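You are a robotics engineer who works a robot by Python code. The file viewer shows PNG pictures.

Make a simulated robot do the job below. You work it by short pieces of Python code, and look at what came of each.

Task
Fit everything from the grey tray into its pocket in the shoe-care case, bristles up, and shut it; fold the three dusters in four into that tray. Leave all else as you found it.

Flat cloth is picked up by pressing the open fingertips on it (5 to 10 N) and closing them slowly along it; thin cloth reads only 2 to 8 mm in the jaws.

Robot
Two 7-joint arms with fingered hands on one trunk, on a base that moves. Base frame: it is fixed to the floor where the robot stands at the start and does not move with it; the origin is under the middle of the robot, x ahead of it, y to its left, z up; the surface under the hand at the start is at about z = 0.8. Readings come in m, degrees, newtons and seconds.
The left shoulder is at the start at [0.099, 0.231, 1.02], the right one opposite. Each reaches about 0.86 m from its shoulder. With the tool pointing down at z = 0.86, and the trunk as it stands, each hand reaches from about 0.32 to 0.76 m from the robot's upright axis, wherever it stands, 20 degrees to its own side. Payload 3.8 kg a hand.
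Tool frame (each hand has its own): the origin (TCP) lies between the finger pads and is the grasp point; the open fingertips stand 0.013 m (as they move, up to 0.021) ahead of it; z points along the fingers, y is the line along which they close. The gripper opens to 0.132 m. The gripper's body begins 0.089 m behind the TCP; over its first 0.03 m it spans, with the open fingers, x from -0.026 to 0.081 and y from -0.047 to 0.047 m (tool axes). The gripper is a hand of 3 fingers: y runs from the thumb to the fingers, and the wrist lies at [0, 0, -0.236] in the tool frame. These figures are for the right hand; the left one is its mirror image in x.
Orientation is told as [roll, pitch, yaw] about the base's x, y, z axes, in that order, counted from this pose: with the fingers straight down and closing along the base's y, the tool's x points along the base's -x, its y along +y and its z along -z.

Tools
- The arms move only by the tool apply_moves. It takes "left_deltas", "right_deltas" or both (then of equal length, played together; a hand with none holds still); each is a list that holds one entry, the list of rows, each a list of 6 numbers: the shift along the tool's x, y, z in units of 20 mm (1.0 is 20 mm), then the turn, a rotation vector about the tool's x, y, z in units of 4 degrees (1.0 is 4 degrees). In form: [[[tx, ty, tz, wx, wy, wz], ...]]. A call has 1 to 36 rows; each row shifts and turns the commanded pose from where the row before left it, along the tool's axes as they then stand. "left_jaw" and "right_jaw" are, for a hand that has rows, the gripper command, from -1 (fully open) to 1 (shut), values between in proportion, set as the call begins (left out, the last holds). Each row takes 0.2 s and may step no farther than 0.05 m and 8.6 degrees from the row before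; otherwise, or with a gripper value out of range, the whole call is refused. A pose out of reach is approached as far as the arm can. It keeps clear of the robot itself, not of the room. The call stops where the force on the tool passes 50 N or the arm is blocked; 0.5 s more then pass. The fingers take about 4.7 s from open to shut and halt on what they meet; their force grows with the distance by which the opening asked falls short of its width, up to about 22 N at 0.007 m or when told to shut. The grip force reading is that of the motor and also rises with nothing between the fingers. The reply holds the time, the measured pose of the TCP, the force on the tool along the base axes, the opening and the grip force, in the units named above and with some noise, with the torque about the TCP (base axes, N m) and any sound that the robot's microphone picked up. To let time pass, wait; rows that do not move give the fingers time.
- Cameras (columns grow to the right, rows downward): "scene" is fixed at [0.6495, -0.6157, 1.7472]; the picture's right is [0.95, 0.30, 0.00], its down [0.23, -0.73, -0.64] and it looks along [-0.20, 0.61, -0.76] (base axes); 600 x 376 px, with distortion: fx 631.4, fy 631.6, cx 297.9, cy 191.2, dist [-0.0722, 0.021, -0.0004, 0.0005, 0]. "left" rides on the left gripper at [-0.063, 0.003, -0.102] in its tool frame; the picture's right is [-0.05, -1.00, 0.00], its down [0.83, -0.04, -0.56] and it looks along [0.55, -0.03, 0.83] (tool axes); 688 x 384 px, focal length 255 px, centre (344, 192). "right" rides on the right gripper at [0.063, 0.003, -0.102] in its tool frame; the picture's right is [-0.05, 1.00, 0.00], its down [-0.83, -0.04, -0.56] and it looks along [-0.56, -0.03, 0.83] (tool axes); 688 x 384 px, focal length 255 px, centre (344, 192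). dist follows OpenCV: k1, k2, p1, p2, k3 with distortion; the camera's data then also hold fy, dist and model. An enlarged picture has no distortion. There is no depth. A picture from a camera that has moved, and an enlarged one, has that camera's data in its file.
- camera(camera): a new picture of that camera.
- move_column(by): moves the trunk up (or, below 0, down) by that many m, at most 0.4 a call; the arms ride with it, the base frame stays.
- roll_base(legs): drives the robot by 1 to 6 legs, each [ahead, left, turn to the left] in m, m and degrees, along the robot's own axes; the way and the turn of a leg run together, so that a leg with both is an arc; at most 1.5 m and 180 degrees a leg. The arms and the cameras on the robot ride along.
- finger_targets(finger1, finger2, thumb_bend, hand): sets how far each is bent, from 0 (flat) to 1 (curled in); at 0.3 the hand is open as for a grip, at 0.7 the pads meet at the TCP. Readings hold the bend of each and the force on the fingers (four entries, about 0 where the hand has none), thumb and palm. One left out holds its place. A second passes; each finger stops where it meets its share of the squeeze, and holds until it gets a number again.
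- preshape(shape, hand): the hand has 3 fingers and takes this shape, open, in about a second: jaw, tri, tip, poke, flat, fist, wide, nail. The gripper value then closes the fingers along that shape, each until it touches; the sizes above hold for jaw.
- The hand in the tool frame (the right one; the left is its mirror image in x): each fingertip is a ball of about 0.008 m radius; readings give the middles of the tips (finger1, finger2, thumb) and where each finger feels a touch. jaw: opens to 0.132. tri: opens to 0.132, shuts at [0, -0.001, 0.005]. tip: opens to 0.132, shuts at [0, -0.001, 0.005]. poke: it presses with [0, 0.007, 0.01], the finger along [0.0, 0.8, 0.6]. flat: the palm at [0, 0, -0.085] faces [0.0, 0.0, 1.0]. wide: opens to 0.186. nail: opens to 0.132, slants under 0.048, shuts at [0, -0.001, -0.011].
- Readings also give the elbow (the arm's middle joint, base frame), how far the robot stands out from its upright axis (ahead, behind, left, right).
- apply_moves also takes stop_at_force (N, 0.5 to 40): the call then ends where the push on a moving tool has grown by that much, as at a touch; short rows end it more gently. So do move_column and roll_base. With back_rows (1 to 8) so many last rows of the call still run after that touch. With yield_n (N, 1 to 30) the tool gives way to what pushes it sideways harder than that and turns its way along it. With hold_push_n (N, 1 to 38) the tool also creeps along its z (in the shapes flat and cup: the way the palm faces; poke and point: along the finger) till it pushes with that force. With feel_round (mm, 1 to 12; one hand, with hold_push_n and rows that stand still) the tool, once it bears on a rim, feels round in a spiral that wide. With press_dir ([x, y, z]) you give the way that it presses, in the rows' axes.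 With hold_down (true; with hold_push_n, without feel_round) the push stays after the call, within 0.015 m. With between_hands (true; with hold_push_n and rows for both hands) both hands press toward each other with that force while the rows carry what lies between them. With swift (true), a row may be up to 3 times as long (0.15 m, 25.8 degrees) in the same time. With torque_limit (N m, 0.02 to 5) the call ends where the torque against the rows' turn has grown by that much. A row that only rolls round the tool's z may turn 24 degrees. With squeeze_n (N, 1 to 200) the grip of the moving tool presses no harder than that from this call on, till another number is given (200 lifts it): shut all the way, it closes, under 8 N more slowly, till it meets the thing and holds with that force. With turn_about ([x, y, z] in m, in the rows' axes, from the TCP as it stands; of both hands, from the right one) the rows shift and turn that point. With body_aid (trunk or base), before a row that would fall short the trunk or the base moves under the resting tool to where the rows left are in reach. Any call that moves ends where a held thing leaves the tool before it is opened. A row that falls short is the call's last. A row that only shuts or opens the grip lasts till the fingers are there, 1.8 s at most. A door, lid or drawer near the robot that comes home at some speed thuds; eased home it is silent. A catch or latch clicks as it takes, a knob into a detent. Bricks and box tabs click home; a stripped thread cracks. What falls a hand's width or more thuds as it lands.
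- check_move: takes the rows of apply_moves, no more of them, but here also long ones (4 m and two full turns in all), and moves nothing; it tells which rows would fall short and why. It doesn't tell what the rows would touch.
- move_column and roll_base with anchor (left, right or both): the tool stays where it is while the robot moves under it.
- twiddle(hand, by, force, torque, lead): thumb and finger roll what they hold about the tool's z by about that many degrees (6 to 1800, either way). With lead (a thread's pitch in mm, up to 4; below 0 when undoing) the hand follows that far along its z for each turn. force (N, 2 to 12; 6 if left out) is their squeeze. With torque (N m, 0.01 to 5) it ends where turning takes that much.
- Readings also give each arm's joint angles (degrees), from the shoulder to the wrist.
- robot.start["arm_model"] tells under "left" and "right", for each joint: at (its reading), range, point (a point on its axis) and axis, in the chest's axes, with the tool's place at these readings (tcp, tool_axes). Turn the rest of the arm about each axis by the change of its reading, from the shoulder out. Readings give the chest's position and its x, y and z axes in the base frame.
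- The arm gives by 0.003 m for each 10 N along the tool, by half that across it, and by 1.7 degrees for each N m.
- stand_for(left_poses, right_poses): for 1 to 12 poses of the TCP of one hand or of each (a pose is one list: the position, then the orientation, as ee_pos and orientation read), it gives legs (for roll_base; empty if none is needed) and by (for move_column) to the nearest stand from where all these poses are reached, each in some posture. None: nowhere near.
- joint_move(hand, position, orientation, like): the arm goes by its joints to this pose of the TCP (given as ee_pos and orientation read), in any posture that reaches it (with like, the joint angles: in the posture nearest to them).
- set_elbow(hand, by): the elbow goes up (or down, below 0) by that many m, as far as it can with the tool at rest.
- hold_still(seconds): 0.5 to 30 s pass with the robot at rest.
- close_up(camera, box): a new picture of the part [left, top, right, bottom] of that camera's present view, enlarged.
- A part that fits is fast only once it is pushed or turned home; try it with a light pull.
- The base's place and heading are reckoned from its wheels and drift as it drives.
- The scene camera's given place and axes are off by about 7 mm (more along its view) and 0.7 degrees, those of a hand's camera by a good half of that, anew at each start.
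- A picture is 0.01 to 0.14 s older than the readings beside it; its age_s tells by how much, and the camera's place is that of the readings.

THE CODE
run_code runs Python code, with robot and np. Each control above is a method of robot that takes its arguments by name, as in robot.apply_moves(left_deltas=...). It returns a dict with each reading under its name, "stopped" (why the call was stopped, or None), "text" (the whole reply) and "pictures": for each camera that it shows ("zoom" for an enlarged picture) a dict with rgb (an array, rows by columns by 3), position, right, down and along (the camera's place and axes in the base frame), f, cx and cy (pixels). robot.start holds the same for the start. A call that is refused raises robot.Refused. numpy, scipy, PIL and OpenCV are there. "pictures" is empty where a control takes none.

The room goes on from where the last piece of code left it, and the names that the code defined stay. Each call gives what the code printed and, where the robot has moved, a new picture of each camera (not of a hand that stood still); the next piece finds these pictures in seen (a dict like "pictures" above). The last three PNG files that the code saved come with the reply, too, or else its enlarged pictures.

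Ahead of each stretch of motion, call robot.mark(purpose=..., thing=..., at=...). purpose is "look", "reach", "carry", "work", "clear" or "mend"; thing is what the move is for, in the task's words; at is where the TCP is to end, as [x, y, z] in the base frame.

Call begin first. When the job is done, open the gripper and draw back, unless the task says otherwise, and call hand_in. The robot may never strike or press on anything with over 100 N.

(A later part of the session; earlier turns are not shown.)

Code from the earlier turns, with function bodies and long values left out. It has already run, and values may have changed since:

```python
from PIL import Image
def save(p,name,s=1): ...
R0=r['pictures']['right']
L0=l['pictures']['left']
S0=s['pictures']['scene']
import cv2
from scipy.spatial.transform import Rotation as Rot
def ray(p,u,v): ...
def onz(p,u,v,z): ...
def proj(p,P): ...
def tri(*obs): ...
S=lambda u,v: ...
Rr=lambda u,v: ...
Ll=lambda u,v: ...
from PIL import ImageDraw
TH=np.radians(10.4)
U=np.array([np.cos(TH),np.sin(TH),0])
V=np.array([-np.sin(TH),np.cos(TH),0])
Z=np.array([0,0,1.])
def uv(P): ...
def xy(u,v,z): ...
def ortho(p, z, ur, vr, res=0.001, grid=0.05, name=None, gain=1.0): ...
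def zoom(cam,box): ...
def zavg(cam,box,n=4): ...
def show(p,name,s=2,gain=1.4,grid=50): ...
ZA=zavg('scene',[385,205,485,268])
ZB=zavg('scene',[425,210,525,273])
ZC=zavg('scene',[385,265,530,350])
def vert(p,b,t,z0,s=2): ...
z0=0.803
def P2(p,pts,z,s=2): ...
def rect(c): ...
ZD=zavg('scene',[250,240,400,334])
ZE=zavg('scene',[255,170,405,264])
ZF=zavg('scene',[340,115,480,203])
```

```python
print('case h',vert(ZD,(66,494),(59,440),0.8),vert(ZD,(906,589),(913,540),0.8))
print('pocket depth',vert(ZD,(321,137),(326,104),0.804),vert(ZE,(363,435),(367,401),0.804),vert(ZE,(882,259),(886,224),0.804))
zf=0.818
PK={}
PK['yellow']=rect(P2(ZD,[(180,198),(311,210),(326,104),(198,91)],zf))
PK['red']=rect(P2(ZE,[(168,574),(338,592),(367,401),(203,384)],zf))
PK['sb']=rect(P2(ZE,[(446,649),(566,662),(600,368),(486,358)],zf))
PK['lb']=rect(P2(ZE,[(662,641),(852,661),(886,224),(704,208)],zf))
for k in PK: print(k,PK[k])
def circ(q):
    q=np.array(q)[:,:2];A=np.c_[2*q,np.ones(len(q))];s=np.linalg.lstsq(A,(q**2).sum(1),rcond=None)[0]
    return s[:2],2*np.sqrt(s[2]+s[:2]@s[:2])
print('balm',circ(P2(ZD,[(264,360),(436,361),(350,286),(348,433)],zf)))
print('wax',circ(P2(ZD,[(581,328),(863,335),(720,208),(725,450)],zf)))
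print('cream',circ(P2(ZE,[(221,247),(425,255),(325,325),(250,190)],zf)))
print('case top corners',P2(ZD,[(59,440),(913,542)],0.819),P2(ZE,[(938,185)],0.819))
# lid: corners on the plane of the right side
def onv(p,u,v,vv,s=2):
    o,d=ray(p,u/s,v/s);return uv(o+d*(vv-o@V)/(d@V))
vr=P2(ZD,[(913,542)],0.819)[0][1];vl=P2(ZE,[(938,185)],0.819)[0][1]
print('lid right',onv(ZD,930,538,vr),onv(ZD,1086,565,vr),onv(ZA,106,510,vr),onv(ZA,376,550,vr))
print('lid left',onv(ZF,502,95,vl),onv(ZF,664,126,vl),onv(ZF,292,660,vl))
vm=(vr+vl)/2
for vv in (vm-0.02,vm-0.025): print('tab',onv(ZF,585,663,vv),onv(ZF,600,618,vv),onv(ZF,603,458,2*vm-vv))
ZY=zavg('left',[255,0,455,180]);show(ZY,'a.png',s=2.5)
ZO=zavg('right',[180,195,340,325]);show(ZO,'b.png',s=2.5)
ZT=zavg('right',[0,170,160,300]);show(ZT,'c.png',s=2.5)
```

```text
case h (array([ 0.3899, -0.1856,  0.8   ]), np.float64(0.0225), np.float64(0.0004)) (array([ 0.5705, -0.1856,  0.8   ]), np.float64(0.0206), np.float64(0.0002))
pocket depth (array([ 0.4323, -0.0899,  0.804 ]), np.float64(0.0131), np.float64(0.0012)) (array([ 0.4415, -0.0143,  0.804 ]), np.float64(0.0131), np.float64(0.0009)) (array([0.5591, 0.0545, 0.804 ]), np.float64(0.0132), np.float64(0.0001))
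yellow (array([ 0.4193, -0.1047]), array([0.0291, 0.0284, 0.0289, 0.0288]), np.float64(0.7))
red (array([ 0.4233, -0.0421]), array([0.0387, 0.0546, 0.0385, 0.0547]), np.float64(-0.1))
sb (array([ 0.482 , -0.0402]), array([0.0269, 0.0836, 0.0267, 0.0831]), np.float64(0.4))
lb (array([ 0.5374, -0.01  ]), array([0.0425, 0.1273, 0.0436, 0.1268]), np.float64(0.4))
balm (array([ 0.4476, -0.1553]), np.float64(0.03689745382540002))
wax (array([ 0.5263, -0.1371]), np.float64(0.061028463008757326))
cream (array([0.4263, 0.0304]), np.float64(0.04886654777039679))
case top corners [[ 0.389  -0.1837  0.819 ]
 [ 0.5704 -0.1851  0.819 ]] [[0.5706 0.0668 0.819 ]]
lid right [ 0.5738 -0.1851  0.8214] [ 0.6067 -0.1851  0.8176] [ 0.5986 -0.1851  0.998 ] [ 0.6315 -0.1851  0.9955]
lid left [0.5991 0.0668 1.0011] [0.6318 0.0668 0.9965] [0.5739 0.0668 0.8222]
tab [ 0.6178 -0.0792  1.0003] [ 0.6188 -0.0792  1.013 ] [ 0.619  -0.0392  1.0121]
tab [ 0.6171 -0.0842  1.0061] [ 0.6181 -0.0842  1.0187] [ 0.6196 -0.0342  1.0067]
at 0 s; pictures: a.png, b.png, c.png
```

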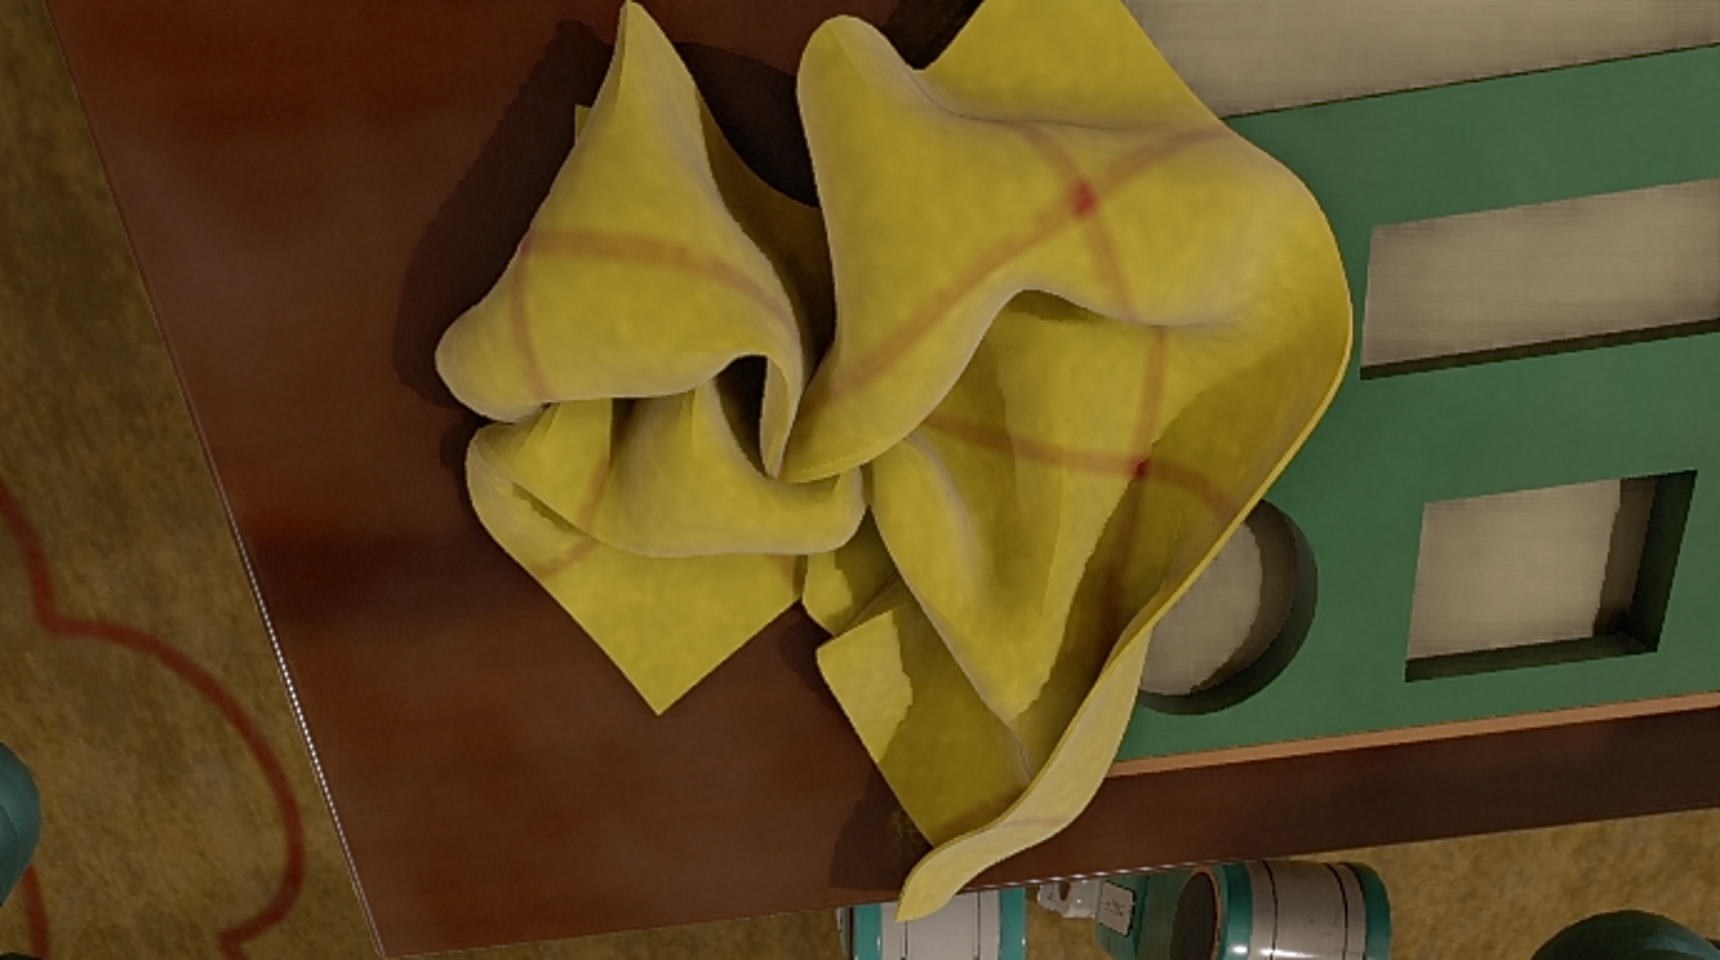

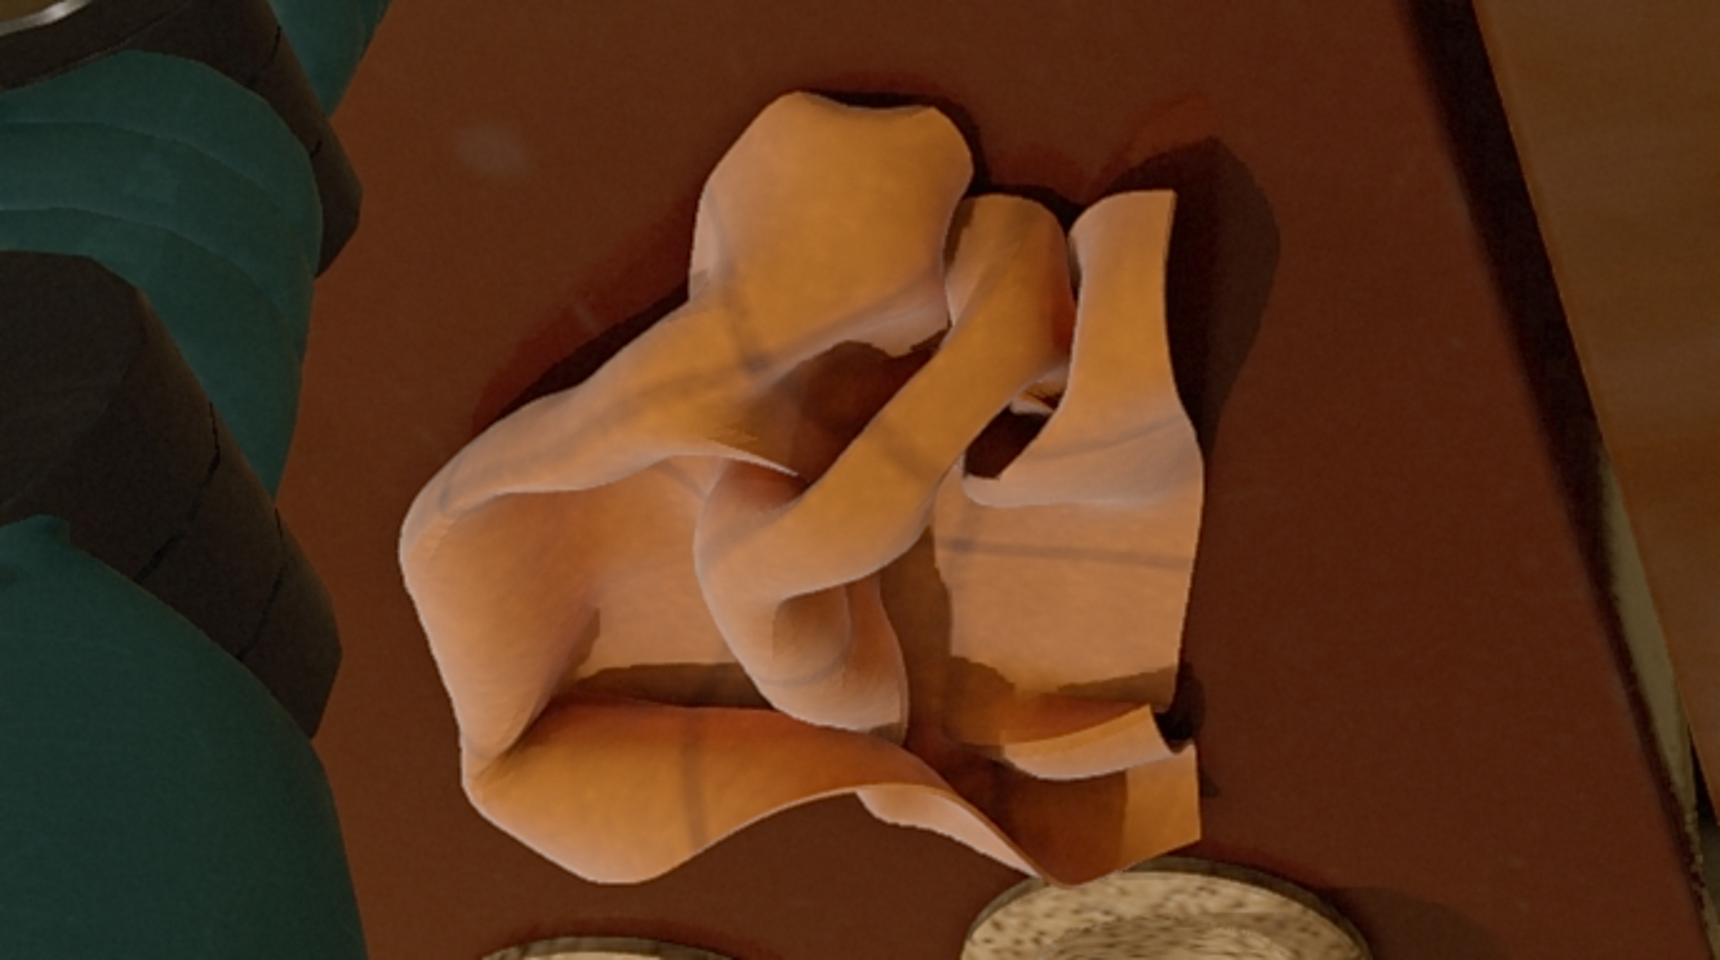

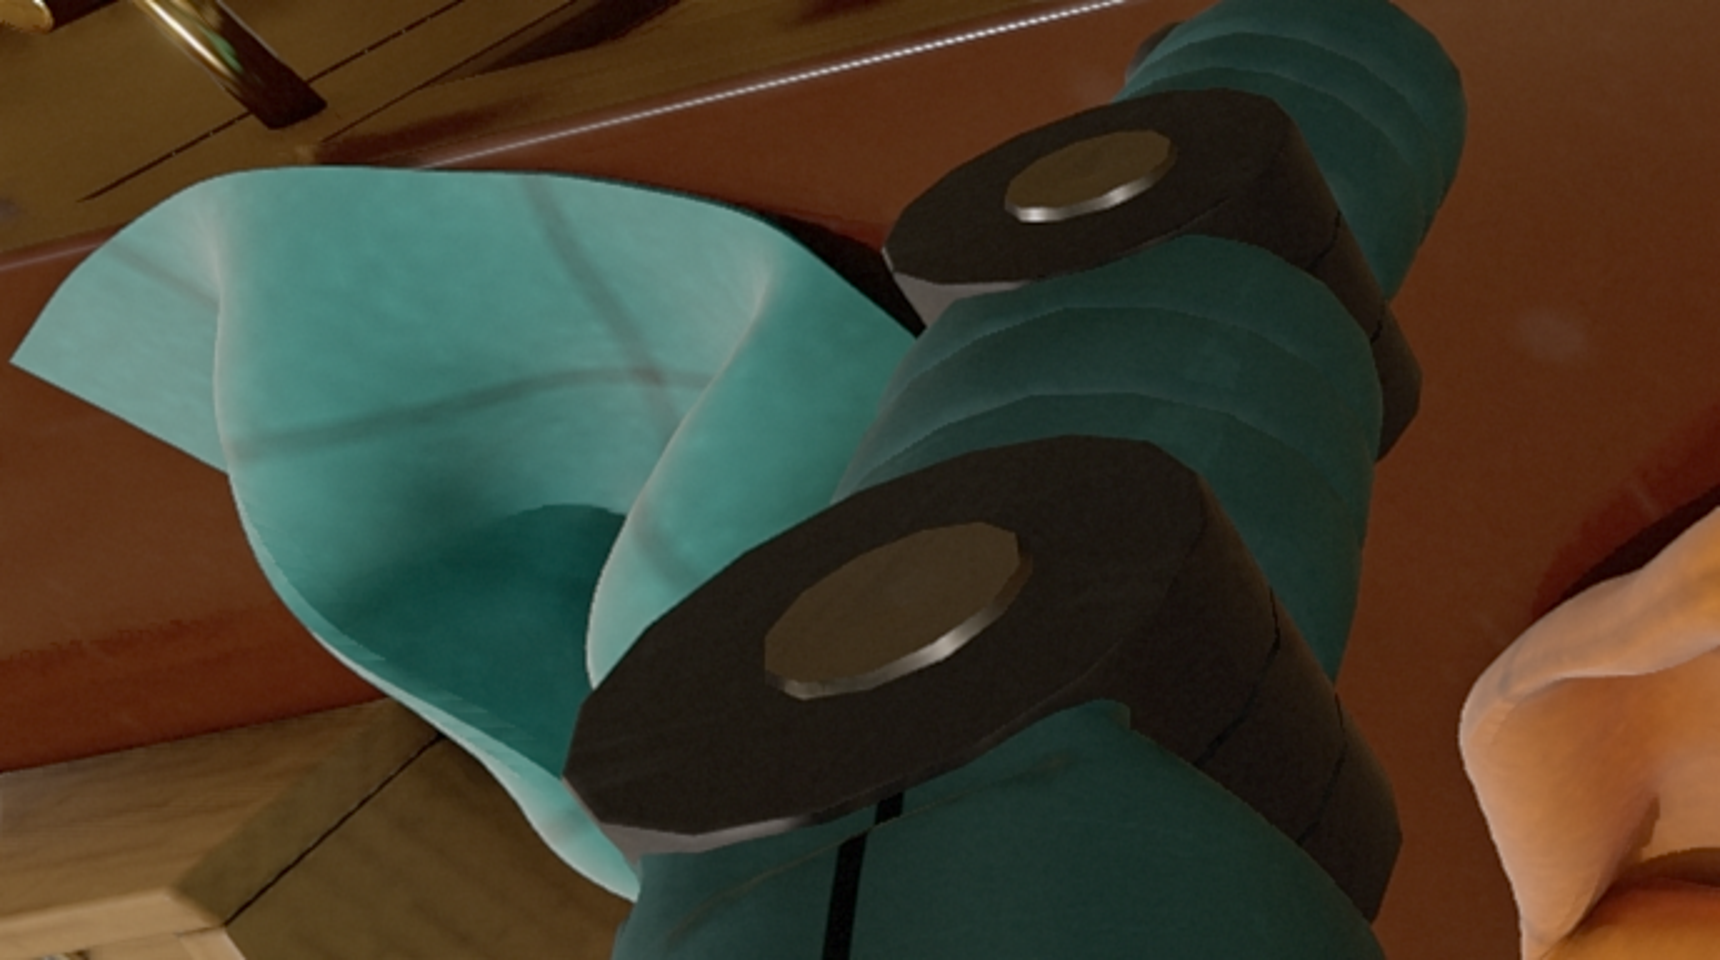

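```python
ZH=zavg('scene',[250,0,420,135]);im=show(ZH,'a.png',s=2.5)
def Rtool(o): return Rot.from_euler('xyz',o,degrees=True).as_matrix()@np.diag([-1.,1,-1])
st=robot.start
Rl=Rtool(st['left_orientation']);pl=np.array(st['left_ee_pos'])
d=ImageDraw.Draw(im,'RGBA')
for zz in np.arange(0,-0.26,-0.02):
    q=proj(ZH,[pl+Rl@[x,0,zz] for x in (-0.1,0.1)])*2.5;d.line([tuple(q[0]),tuple(q[1])],fill=(255,255,255,90));d.text(tuple(q[0]),'%.2f'%zz)
for x in np.arange(-0.1,0.101,0.02):
    q=proj(ZH,[pl+Rl@[x,0,zz] for zz in (0.013,-0.26)])*2.5;d.line([tuple(q[0]),tuple(q[1])],fill=(255,255,255,90));d.text(tuple(q[0]),'%.2f'%x)
for t in st['left_fingertips']:
    q=proj(ZH,pl+Rl@t)*2.5;d.ellipse([q[0]-5,q[1]-5,q[0]+5,q[1]+5],outline=(255,0,0))
im.save('a.png')
ZG=zavg('scene',[60,140,300,376]);show(ZG,'b.png',s=2.5)
ZK=zavg('left',[290,140,520,384]);show(ZK,'c.png',s=2.5)
print(ZG['rgb'].shape,ZK['rgb'].shape)
```

```text
(377, 600, 3) (384, 688, 3)
at 0 s; pictures: a.png, b.png, c.png
```

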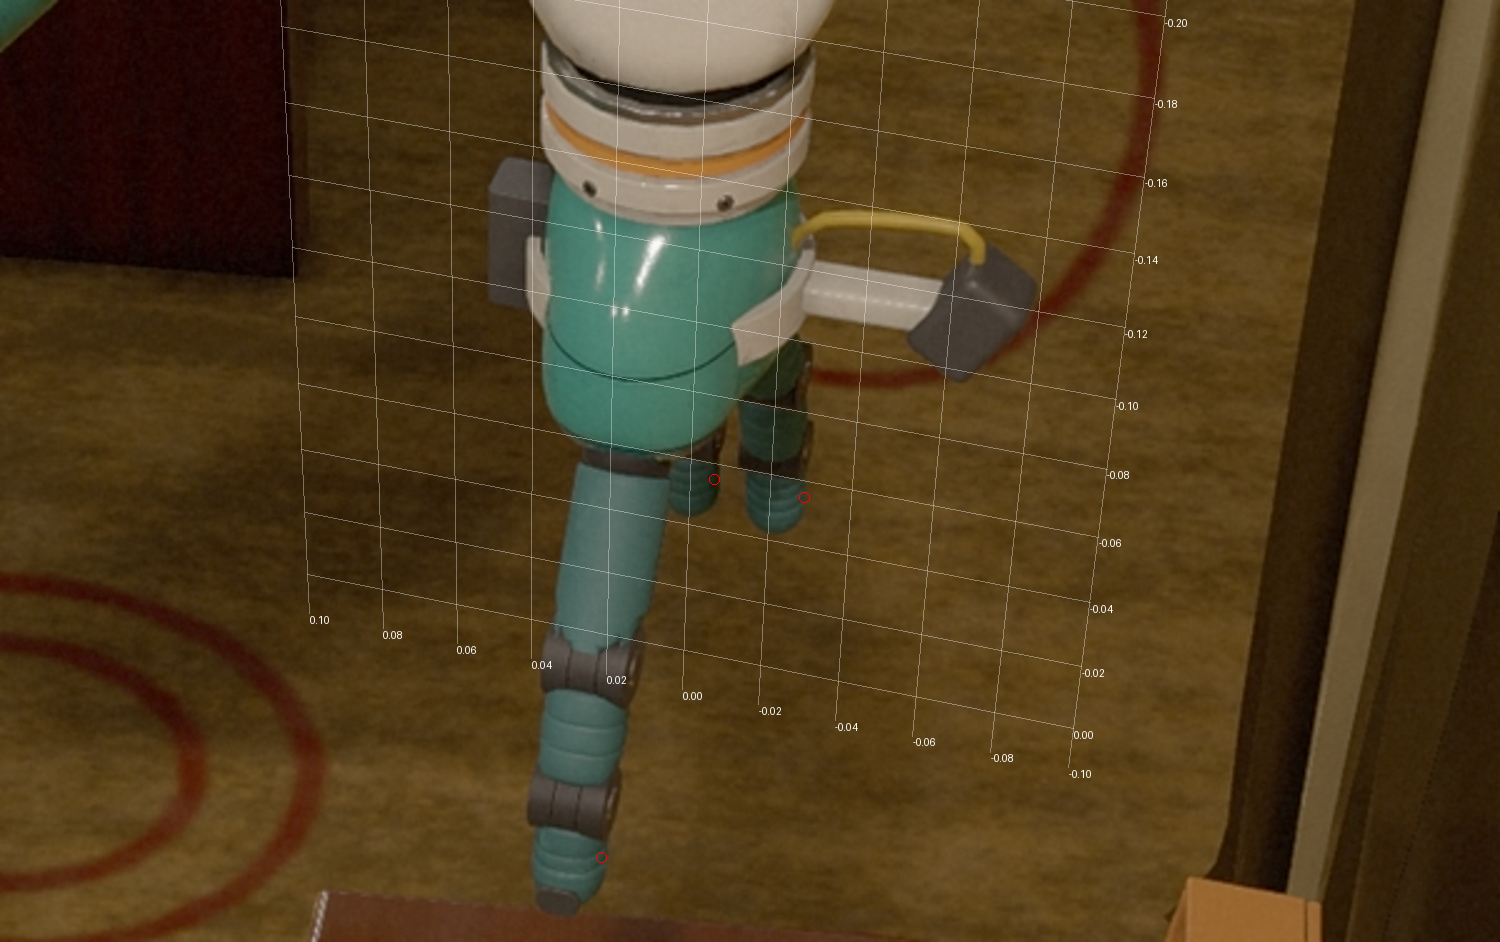

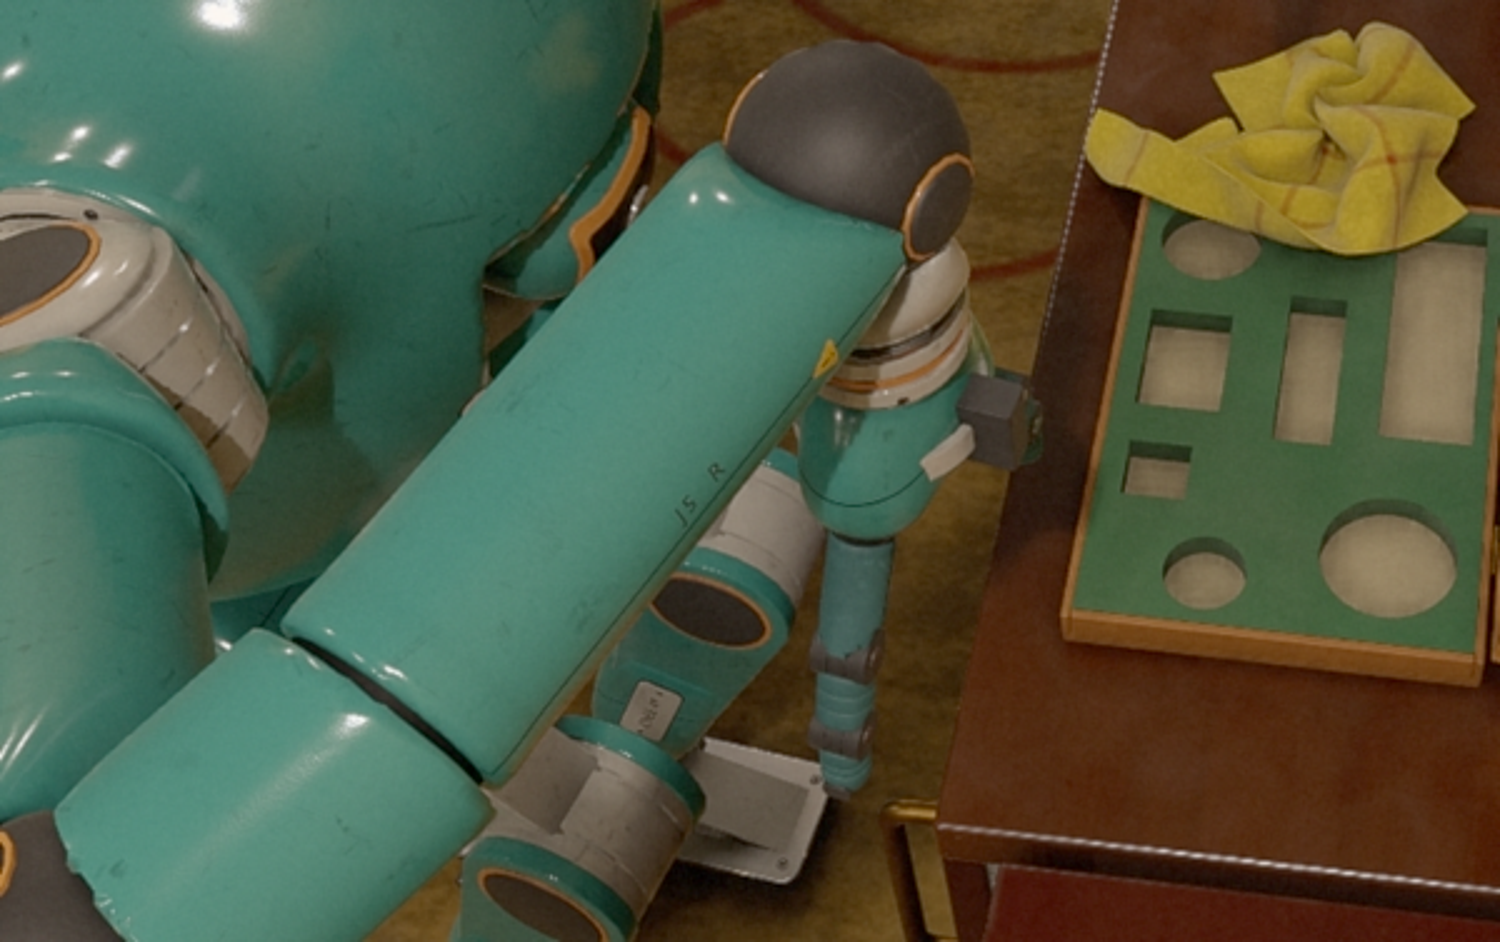

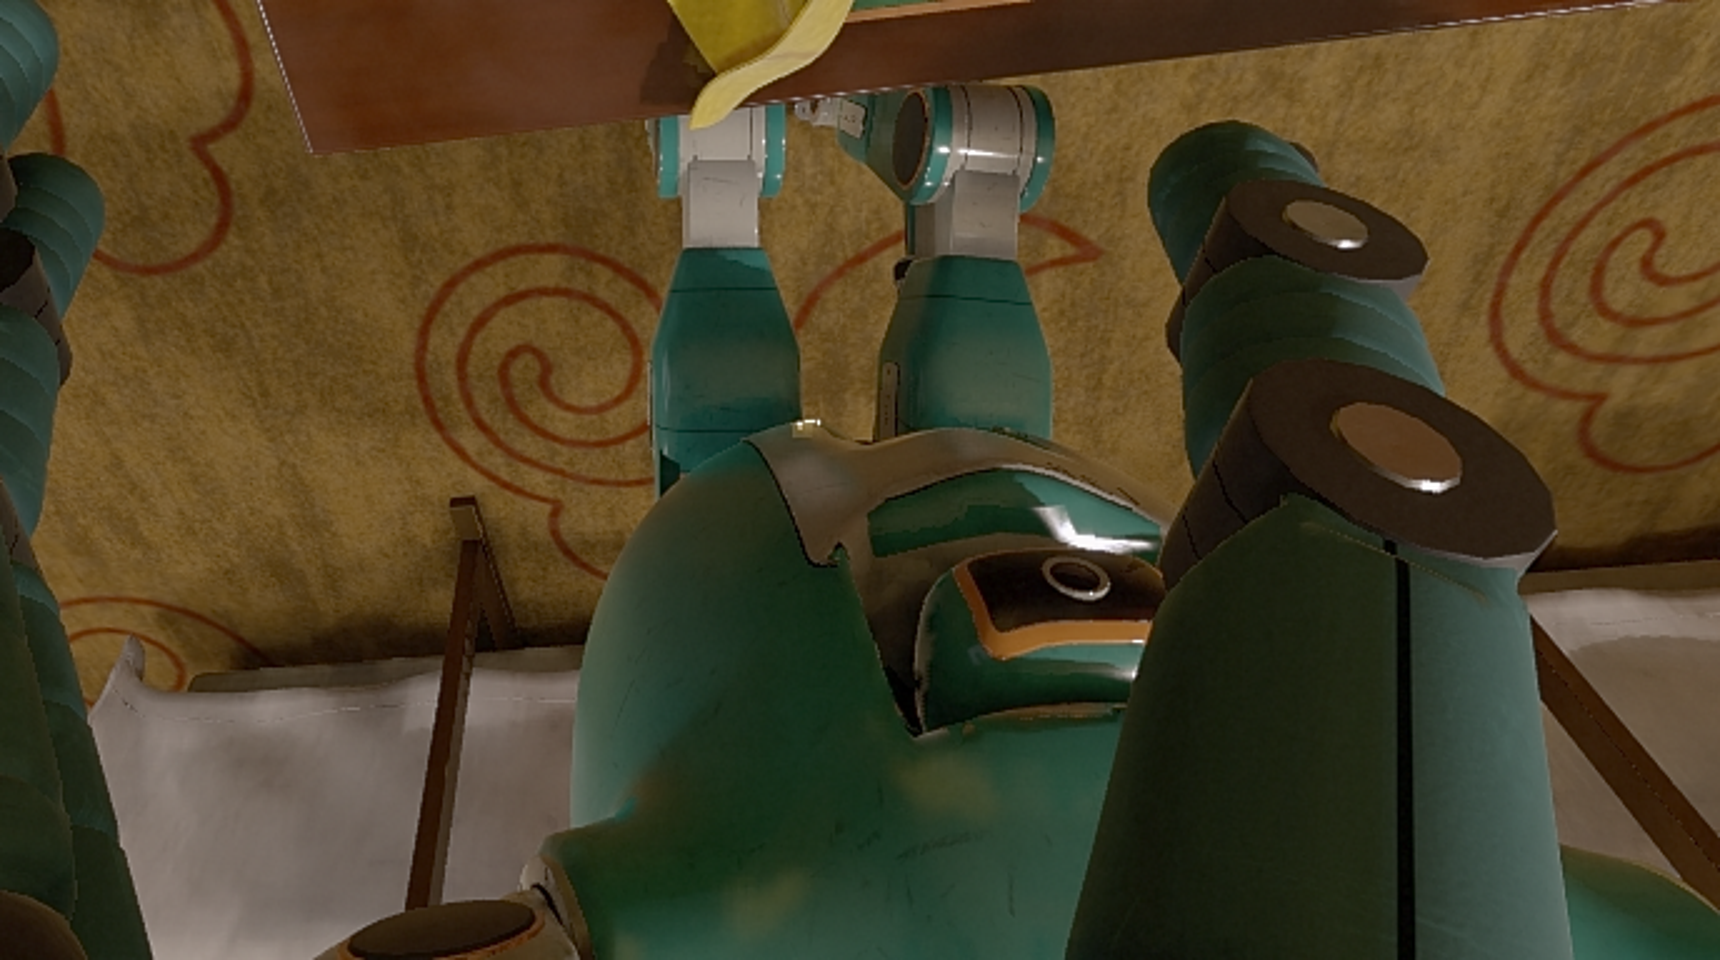

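```python
print('left knee',tri((ZG,775/2.5,510/2.5),(ZK,722/2.5,135/2.5)))
print('right knee',tri((ZG,625/2.5,790/2.5),(ZK,985/2.5,135/2.5)))
print('chest cam',tri((ZG,637/2.5,200/2.5),(ZK,1075/2.5,578/2.5)))
print('toe',onz(ZG,826/2.5,765/2.5,0.03),onz(ZG,790/2.5,882/2.5,0.03))
AM=robot.start['arm_model']
def fk(hand,q,chest_p,chest_ax):
    m=AM[hand];R=np.eye(3);t=np.zeros(3);pts=[]
    for i in range(7):
        p=np.array(m['point'][i]);a=np.array(m['axis'][i]);a=a/np.linalg.norm(a)
        pts.append(R@p+t)
        Ri=Rot.from_rotvec(a*np.radians(q[i]-m['at'][i])).as_matrix()
        t=R@(p-Ri@p)+t;R=R@Ri
    tcp=R@np.array(m['tcp'])+t;Rt=R@np.array(m['tool_axes']).T
    C=np.array(chest_ax).T;cp=np.array(chest_p)
    return C@tcp+cp,C@Rt,np.array([C@p+cp for p in pts])
for h in ('left','right'):
    p,R,pts=fk(h,st[h+'_joint angles'],st['chest position'],st['chest axes']);print(h,p,st[h+'_ee_pos']);print(R);print(pts)
# yellow duster corners
print('Y corner A (near, raised)',tri((ZY,897/2.5,920/2.5),(ZG,1101/2.5,110/2.5)))
print('Y corner B (on table)',tri((ZY,659/2.5,715/2.5),(ZG,1213/2.5,75/2.5)))
print('Y corner C',tri((ZY,577/2.5,104/2.5),(ZG,1476/2.5,107/2.5)),tri((ZY,628/2.5,2/2.5),(ZG,1476/2.5,107/2.5)))
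print('Y corner D', onz(ZG,1468/2.5,212/2.5,0.821))
import inspect
print([a for a in dir(robot) if not a.startswith('_')])
```

```text
left knee (array([0.1354, 0.0976, 0.4627]), [0.0009, 0.0009])
right knee (array([ 0.139 , -0.1017,  0.4623]), [0.0073, 0.0073])
chest cam (array([0.1733, 0.0008, 0.8773]), [0.0028, 0.0028])
toe [0.0931 0.1396 0.03  ] [0.1058 0.0445 0.03  ]
left [0.4416 0.1956 1.0205] [0.4412, 0.1955, 1.0201]
[[-0.9999 -0.0058  0.0083]
 [-0.006   1.     -0.0065]
 [-0.0082 -0.0066 -0.9999]]
[[0.0716 0.1739 0.9934]
 [0.0986 0.2314 1.0203]
 [0.1492 0.3006 1.0651]
 [0.2858 0.4418 1.18  ]
 [0.3487 0.3732 1.2156]
 [0.4396 0.1971 1.2568]
 [0.4401 0.1968 1.2018]]
right [ 0.3997 -0.1817  0.9466] [0.3998, -0.182, 0.9464]
[[-1.      0.0002 -0.0046]
 [ 0.0003  1.     -0.0031]
 [ 0.0046 -0.0031 -1.    ]]
[[ 0.0716 -0.1739  0.9934]
 [ 0.1011 -0.2323  1.0152]
 [ 0.1547 -0.3059  1.0481]
 [ 0.2995 -0.4584  1.1352]
 [ 0.3486 -0.3753  1.1601]
 [ 0.4008 -0.181   1.1829]
 [ 0.4005 -0.1812  1.1279]]
Y corner A (near, raised) (array([0.3382, 0.1645, 0.8243]), [0.0014, 0.0014])
Y corner B (on table) (array([0.3783, 0.2261, 0.7998]), [0.0023, 0.0023])
Y corner C (array([0.5091, 0.2421, 0.8041]), [0.0039, 0.0039]) (array([0.518 , 0.229 , 0.8205]), [0.0029, 0.0029])
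Y corner D [0.5283 0.1592 0.821 ]
['Refused', 'start']
at 0 s; pictures: none, as the robot has not moved
```

```python
from scipy.spatial.transform import Slerp
from scipy.optimize import least_squares
D0=np.diag([-1.,1,-1])
def Rz(a): return Rot.from_euler('z',a,degrees=True).as_matrix()
def Ry(a): return Rot.from_euler('y',a,degrees=True).as_matrix()
def Rx(a): return Rot.from_euler('x',a,degrees=True).as_matrix()
def RT(psi=0,al=0,ro=0): return Rz(np.degrees(TH)+psi)@Ry(al)@Rx(ro)@D0
def eul(R): return Rot.from_matrix(R@D0).as_euler('xyz',degrees=True)
def pose6(p,R): return [float(a) for a in list(p)+list(eul(R))]
def ik_family(hand,p,R,cp,cax,q0,n=40,seed=0):
    rng=np.random.default_rng(seed);lo,hi=np.array(AM[hand]['range']).T;out=[]
    for ez in np.linspace(0.95,1.3,8):
        def res(q):
            pp,RR,pts=fk(hand,q,cp,cax)
            return np.r_[(pp-p)*100,Rot.from_matrix(RR.T@R).as_rotvec()*20,(pts[3][2]-ez)*2]
        s=least_squares(res,np.clip(q0,lo+1,hi-1),bounds=(lo,hi),max_nfev=60)
        pp,RR,pts=fk(hand,s.x,cp,cax)
        if np.linalg.norm(s.fun[:6])<0.15: out.append((s.x,pts))
    return out
def chest_for(u,v,dz=0):
    R=Rz(np.degrees(TH));return xy(u,v,0)+R@np.array([0.0547,0,1.0041+dz]),(R@np.array(st['chest axes']).T).T
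poses=dict(
 left=[('yel',(0.693,-0.011,0.834),20,0),('red',(0.643,-0.031,0.834),4,20),('cream',(0.652,-0.159,0.834),0,18),('yelP',(0.419,-0.105,0.835),0,0),('redP',(0.423,-0.042,0.835),0,20),('creamP',(0.426,0.03,0.835),0,18)],
 right=[('balm',(0.807,-0.166,0.834),0,-12),('wax',(0.736,-0.169,0.834),0,0),('lb',(0.742,-0.075,0.834),8,0),('sb',(0.7665,-0.01,0.834),15,0),('balmP',(0.448,-0.155,0.835),0,-12),('waxP',(0.526,-0.137,0.835),0,0),('lbP',(0.537,-0.01,0.835),90,0),('sbP',(0.482,-0.04,0.835),90,0)])
cp,cax=chest_for(0.09,-0.06)
for h in poses:
    for nm,p,psi,al in poses[h]:
        f=ik_family(h,xy(*p),RT(psi,al),cp,cax,np.array(st[h+'_joint angles']))
        print(h,nm,len(f))
        for q,pts in ([f[0],f[-1]] if f else []): print('    ',np.round(q),uv(pts[3]))
r=robot.stand_for(left_poses=[pose6(xy(*p),RT(a,b)) for n,p,a,b in poses['left']],right_poses=[pose6(xy(*p),RT(a,b)) for n,p,a,b in poses['right']])
print(r['text'])
print('ridge cross',uv(tri((ZY,1083/2.5,200/2.5),(ZG,1390/2.5,160/2.5))[0]),uv(tri((ZY,1140/2.5,468/2.5),(ZG,1305/2.5,152/2.5))[0]))
print('edge pts',uv(tri((ZY,1222/2.5,122/2.5),(ZE,697/2,265/2))[0]),tri((ZY,1228/2.5,535/2.5),(ZE,420/2,165/2))[1],uv(tri((ZY,1228/2.5,535/2.5),(ZE,420/2,165/2))[0]),uv(tri((ZY,1060/2.5,825/2.5),(ZE,192/2,22/2))[0]))
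```

```text
left yel 8
     [ 108.   31.  -40.   71. -113.  115.  -16.] [0.5108 0.1963 0.955 ]
     [ 160.   27. -147.   71.  -21.   60.  -38.] [0.4573 0.1248 1.1947]
left red 8
     [115.  31. -54.  58. -87. 115. -30.] [0.5153 0.1791 0.9909]
     [ 153.   23. -147.   58.   -8.   82.  -60.] [0.4742 0.105  1.1577]
left cream 0
left yelP 8
     [110.  24. -52. 119. -90. 114.  26.] [0.51   0.1528 0.95  ]
     [ 170.   32. -115.  119.  -50.   49.    3.] [0.4106 0.1322 1.2533]
left redP 8
     [105.  38. -51. 115. -72. 108.  13.] [0.5045 0.2373 0.95  ]
     [ 170.   37. -131.  115.  -22.   54.  -33.] [0.4157 0.1675 1.2515]
left creamP 8
     [100.  50. -46. 124. -70. 110.   9.] [0.4818 0.3077 0.95  ]
     [ 170.   51. -133.  124.  -34.   55.  -30.] [0.408  0.2444 1.2473]
right balm 8
     [ 111.   32.  -40.   52.   55. -100.  -55.] [ 0.5137 -0.3148  0.977 ]
     [ 149.   29. -147.   52.  153.  -58.  -66.] [ 0.4867 -0.2646  1.1447]
right wax 8
     [ 107.   33.  -35.   62.   60. -115.  -49.] [ 0.5101 -0.3297  0.9579]
     [ 154.   32. -147.   62.  157.  -65.  -65.] [ 0.4753 -0.2769  1.1702]
right lb 8
     [ 112.   14.  -21.   45.   39. -115.  -62.] [ 0.5056 -0.2253  0.9654]
     [ 150.   19. -147.   45.  163.  -72.  -70.] [ 0.4797 -0.2048  1.1334]
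right sb 0
right balmP 8
     [ 102.   49.  -45.  142.   88. -115.   20.] [ 0.4868 -0.4192  0.9571]
     [ 170.   57. -122.  142.  100.  -53.   16.] [ 0.3978 -0.3944  1.2454]
right waxP 8
     [ 101.   47.  -45.  117.   89. -114.   -1.] [ 0.4901 -0.408   0.95  ]
     [ 170.   48. -134.  117.  130.  -50.  -23.] [ 0.4109 -0.3482  1.2492]
right lbP 8
     [ 109.   26.  -49.   98.   80. -115.  -89.] [ 0.5105 -0.2822  0.95  ]
     [ 170.   25. -131.   98.  148.  -50. -117.] [ 0.4131 -0.2211  1.2433]
right sbP 8
     [ 108.   31.  -50.  113.   87. -114.  -78.] [ 0.5103 -0.312   0.95  ]
     [ 170.   34. -124.  113.  135.  -49. -102.] [ 0.4139 -0.2683  1.2522]
legs: None
by: None
ridge cross [0.512  0.0582 0.8568] [0.4709 0.0501 0.8653]
edge pts [0.5191 0.0277 0.8273] [0.0032, 0.0032] [0.4522 0.0298 0.8502] [0.394  0.0643 0.8519]
at 0 s; pictures: scene
```

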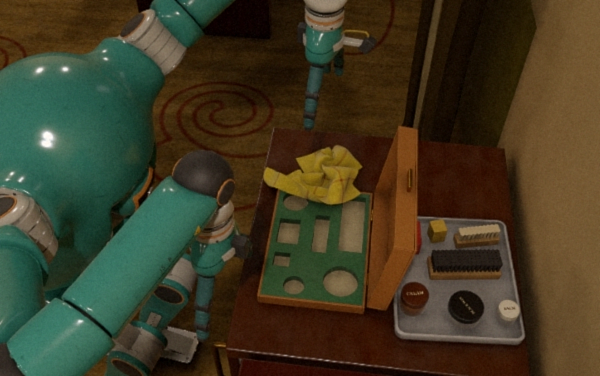

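```python
ZY2=zavg('scene',[258,138,370,208]);show(ZY2,'a.png',s=2.5)
print('handle',uv(tri((ZG,893/2.5,815/2.5),(R0,706/2,60/2))[0]))
```

```text
handle [ 0.3097 -0.228   0.6947]
at 0 s; pictures: a.png
```

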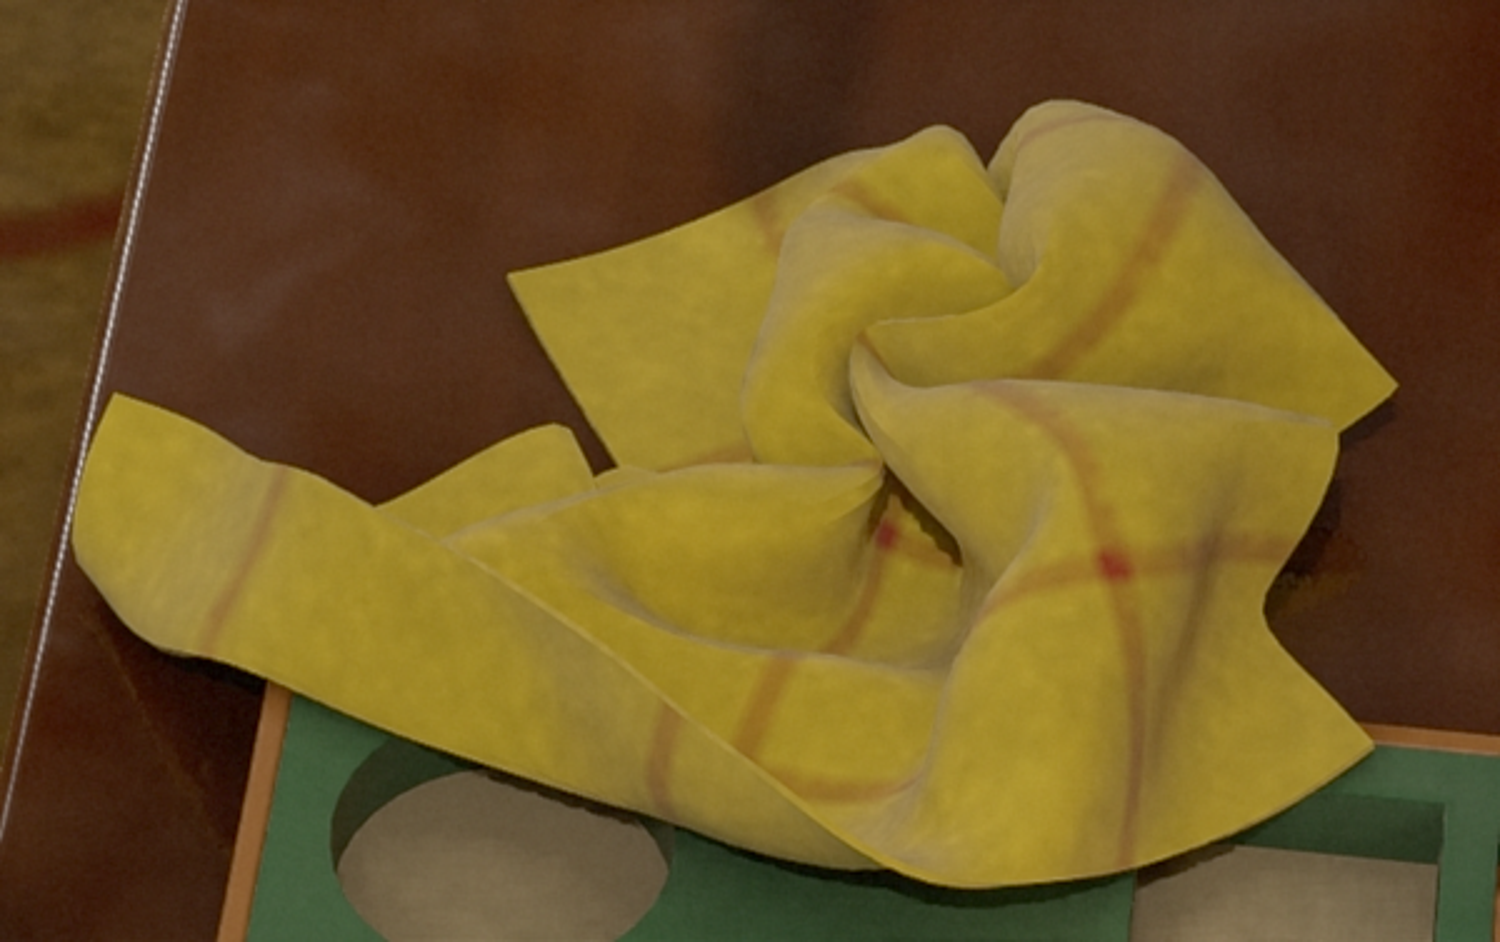

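```python
LAST=dict(robot.start)
def upd(r,show=True,hands=('left','right')):
    global LAST
    for k,v in r.items():
        if k not in('pictures',): LAST[k]=v
    LAST['pictures']=r.get('pictures',{})
    if show:
        print('t=%.1f stopped=%s'%(r.get('clock',-1),r.get('stopped')))
        for h in hands:
            if h+'_ee_pos' not in r: continue
            p,R=cur(h);e=Rot.from_matrix(Rz(-np.degrees(TH))@R@D0).as_euler('xyz',degrees=True)
            print(' ',h,'uv',uv(p),'ro/al/psi',np.round(e,1),'F',r.get(h+'_ft_force'),'w',r.get(h+'_grip_width'),'gf',r.get(h+'_grip_force'),'ff',r.get(h+'_finger forces'),'elb',np.round(uv(r[h+'_elbow']),3),'q',np.round(r[h+'_joint angles']).astype(int))
        extra=[l for l in r['text'].split('\n') if not any(l.startswith(k) for k in ('left_','right_','clock','trunk travel','robot x','stands out','chest '))]
        if extra: print('  TEXT:',' | '.join(extra))
    return r
def cur(h): return np.array(LAST[h+'_ee_pos'],float),Rtool(LAST[h+'_orientation'])
def jaw(w): return float(np.clip(1-2*w/0.132,-1,1))
def traj(p0,R0,wps,T=None,smooth=0.6,dt=0.01):
    """wps: (p,R,speed[,wspeed]); T: durations of the legs. Gives poses every 0.2 s."""
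    ps=[np.array(p0,float)];qs=[Rot.from_matrix(R0).as_quat()];pa,Ra=np.array(p0,float),R0
    for i,w in enumerate(wps):
        pb=np.array(w[0],float) if w[0] is not None else pa;Rb=w[1] if w[1] is not None else Ra
        rv=Rot.from_matrix(Ra.T@Rb).as_rotvec()
        d=T[i] if T is not None else legtime(pa,Ra,pb,Rb,w)
        n=max(1,int(round(d/dt)));s=np.arange(1,n+1)/n
        for k,q in zip(s,(Rot.from_matrix(Ra)*Rot.from_rotvec(s[:,None]*rv)).as_quat()):
            ps.append(pa+(pb-pa)*k);qs.append(q if q@qs[-1]>0 else -q)
        pa,Ra=pb,Rb
    X=np.c_[np.array(ps),np.array(qs)];m=int(round(smooth/dt))
    if m>2:
        k=np.hanning(m+2)[1:-1];k/=k.sum()
        X=np.r_[np.repeat(X[:1],m-1,0),X,np.repeat(X[-1:],m-1,0)]
        X=np.array([np.convolve(X[:,j],k,'valid') for j in range(7)]).T
    n=max(1,int(np.ceil((len(X)-1)*dt/0.2-1e-6)));ii=np.linspace(0,len(X)-1,n+1)[1:]
    X=np.array([np.interp(ii,np.arange(len(X)),X[:,j]) for j in range(7)]).T
    return [(x[:3],Rot.from_quat(x[3:]).as_matrix()) for x in X]
def legtime(pa,Ra,pb,Rb,w):
    sp=w[2] if len(w)>2 else 0.18;ws=w[3] if len(w)>3 else 38
    return max(np.linalg.norm(pb-pa)/sp,np.degrees(Rot.from_matrix(Ra.T@Rb).magnitude())/ws,0.01)
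def legtimes(p0,R0,wps):
    T=[];pa,Ra=p0,R0
    for w in wps:
        pb=np.array(w[0],float) if w[0] is not None else pa;Rb=w[1] if w[1] is not None else Ra
        T.append(legtime(pa,Ra,pb,Rb,w));pa,Ra=pb,Rb
    return T
def torows(p0,R0,poses):
    rows=[];p,R=p0,R0
    for q,Q in poses:
        rows.append([float(a) for a in np.r_[R.T@(q-p)/0.02,np.degrees(Rot.from_matrix(R.T@Q).as_rotvec())/4]]);p,R=q,Q
    return rows
CMD={}
def base(h):
    p,R=cur(h)
    if h in CMD and np.linalg.norm(CMD[h][0]-p)<0.0045 and np.degrees(Rot.from_matrix(CMD[h][1].T@R).magnitude())<1.5: return CMD[h]
    return p,R
def plan(left=None,right=None,smooth=0.6,pad=0):
    W={h:w for h,w in (('left',left),('right',right)) if w is not None};B={h:base(h) for h in W}
    Ts={h:legtimes(*B[h],W[h]) for h in W}
    if len(W)==2 and len(left)==len(right):
        T=list(np.maximum(Ts['left'],Ts['right']));Ts={h:T for h in W}
    P={h:traj(*B[h],W[h],Ts[h],smooth) for h in W};n=max(len(p) for p in P.values())+pad
    for h in P: P[h]+= [P[h][-1]]*(n-len(P[h]))
    return B,P,{h:torows(*B[h],P[h]) for h in P}
def chk(left=None,right=None,smooth=0.6):
    B,P,rows=plan(left,right,smooth);n=len(next(iter(rows.values())))
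    if n>36:
        idx=np.linspace(0,n-1,36).round().astype(int);rows={h:torows(*B[h],[P[h][i] for i in idx]) for h in P}
    r=robot.check_move(**{h+'_deltas':[rows[h]] for h in rows});print(n,'rows:',r['text']);return r
def go(left=None,right=None,lw=None,rw=None,smooth=0.6,pad=0,quiet=False,**kw):
    B,P,rows=plan(left,right,smooth,pad);n=len(next(iter(rows.values())))
    nc=int(np.ceil(n/36));cuts=np.linspace(0,n,nc+1).round().astype(int)
    for a,b in zip(cuts[:-1],cuts[1:]):
        k={h+'_deltas':[rows[h][a:b]] for h in rows}
        if lw is not None and a==0: k['left_jaw']=jaw(lw)
        if rw is not None and a==0: k['right_jaw']=jaw(rw)
        r=robot.apply_moves(**k,**kw)
        if r['stopped']: break
    for h in P:
        if r['stopped'] or 'hold_push_n' in kw or 'yield_n' in kw: CMD.pop(h,None)
        else: CMD[h]=P[h][-1]
    return upd(r,not quiet,tuple(P))
def still(h,n=1,w=None,**kw):
    hs=(h,) if isinstance(h,str) else h
    k={x+'_deltas':[[[0.]*6]*n] for x in hs}
    if w is not None: k.update({x+'_jaw':jaw(w) for x in hs})
    r=robot.apply_moves(**k,**kw)
    if r['stopped'] or 'hold_push_n' in kw:
        for x in hs: CMD.pop(x,None)
    return upd(r,True,hs)
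def mark(purpose,thing,at): robot.mark(purpose=purpose,thing=thing,at=[round(float(a),4) for a in at])
g=xy(0.503,0.047,0.840)
w=[(xy(0.49,0.085,0.96),RT(70)),(g+[0,0,0.045],RT(90),0.12)]
c=chk(left=w)
mark('reach','yellow duster',g)
r=go(left=w,lw=0.05)
```

```text
18 rows: every row is in reach
left fingertips at the last pose, as now bent (base frame): [[0.411, 0.135, 0.88], [0.416, 0.112, 0.88], [0.56, 0.151, 0.881]]
t=4.1 stopped=None
  left uv [0.5027 0.0468 0.8848] ro/al/psi [-0.1 -0.1 90.1] F [0.0, 0.2, 0.1] w 0.0487 gf 0.0 ff [0.0, 0.0, 0.1, 0.1, 0.1, 0.0] elb [0.405 0.326 1.164] q [ 149   67 -103  109  -65   79   76]
  TEXT: left joints allow a turn about the tool's z of: [250.0, -100.0]
at 4 s; pictures: scene, left
```

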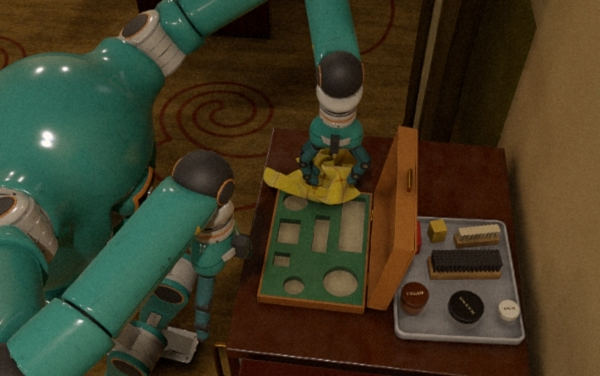

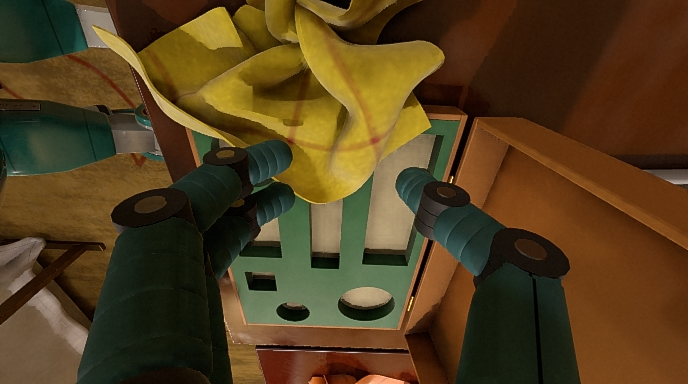

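```python
L1=seen['left'];ZL=zavg('left',[230,20,470,230],2);ZS=zavg('scene',[258,125,385,215],2)
def draw(p,name,pts=(),lines=(),s=2,gain=1.4):
    im=show(p,name,s,gain);d=ImageDraw.Draw(im,'RGBA')
    for i,P in enumerate(pts):
        q=(proj(p,P)+0.0)*s;d.ellipse([q[0]-5,q[1]-5,q[0]+5,q[1]+5],outline=(0,255,255));d.text((q[0]+7,q[1]-5),str(i),fill=(0,255,255))
    for Ls in lines:
        q=(proj(p,Ls)+0.0)*s;d.line([tuple(a) for a in q],fill=(255,0,255,200),width=1)
    im.save(name);return im
def tips(h):
    p,R=cur(h);return np.array([p+R@np.array(t) for t in LAST[h+'_fingertips']])
T=tips('left');print(LAST['left_fingertips'])
pts=list(T)+list(T-[0,0,0.045])+[xy(0.512,0.0582,0.8568)]
draw(ZL,'a.png',pts);draw(ZS,'b.png',pts)
```

```text
[[-0.0118, 0.0318, 0.0056], [0.0122, 0.0313, 0.0056], [-0.0001, -0.0336, 0.0041]]
at 4 s; pictures: a.png, b.png
```

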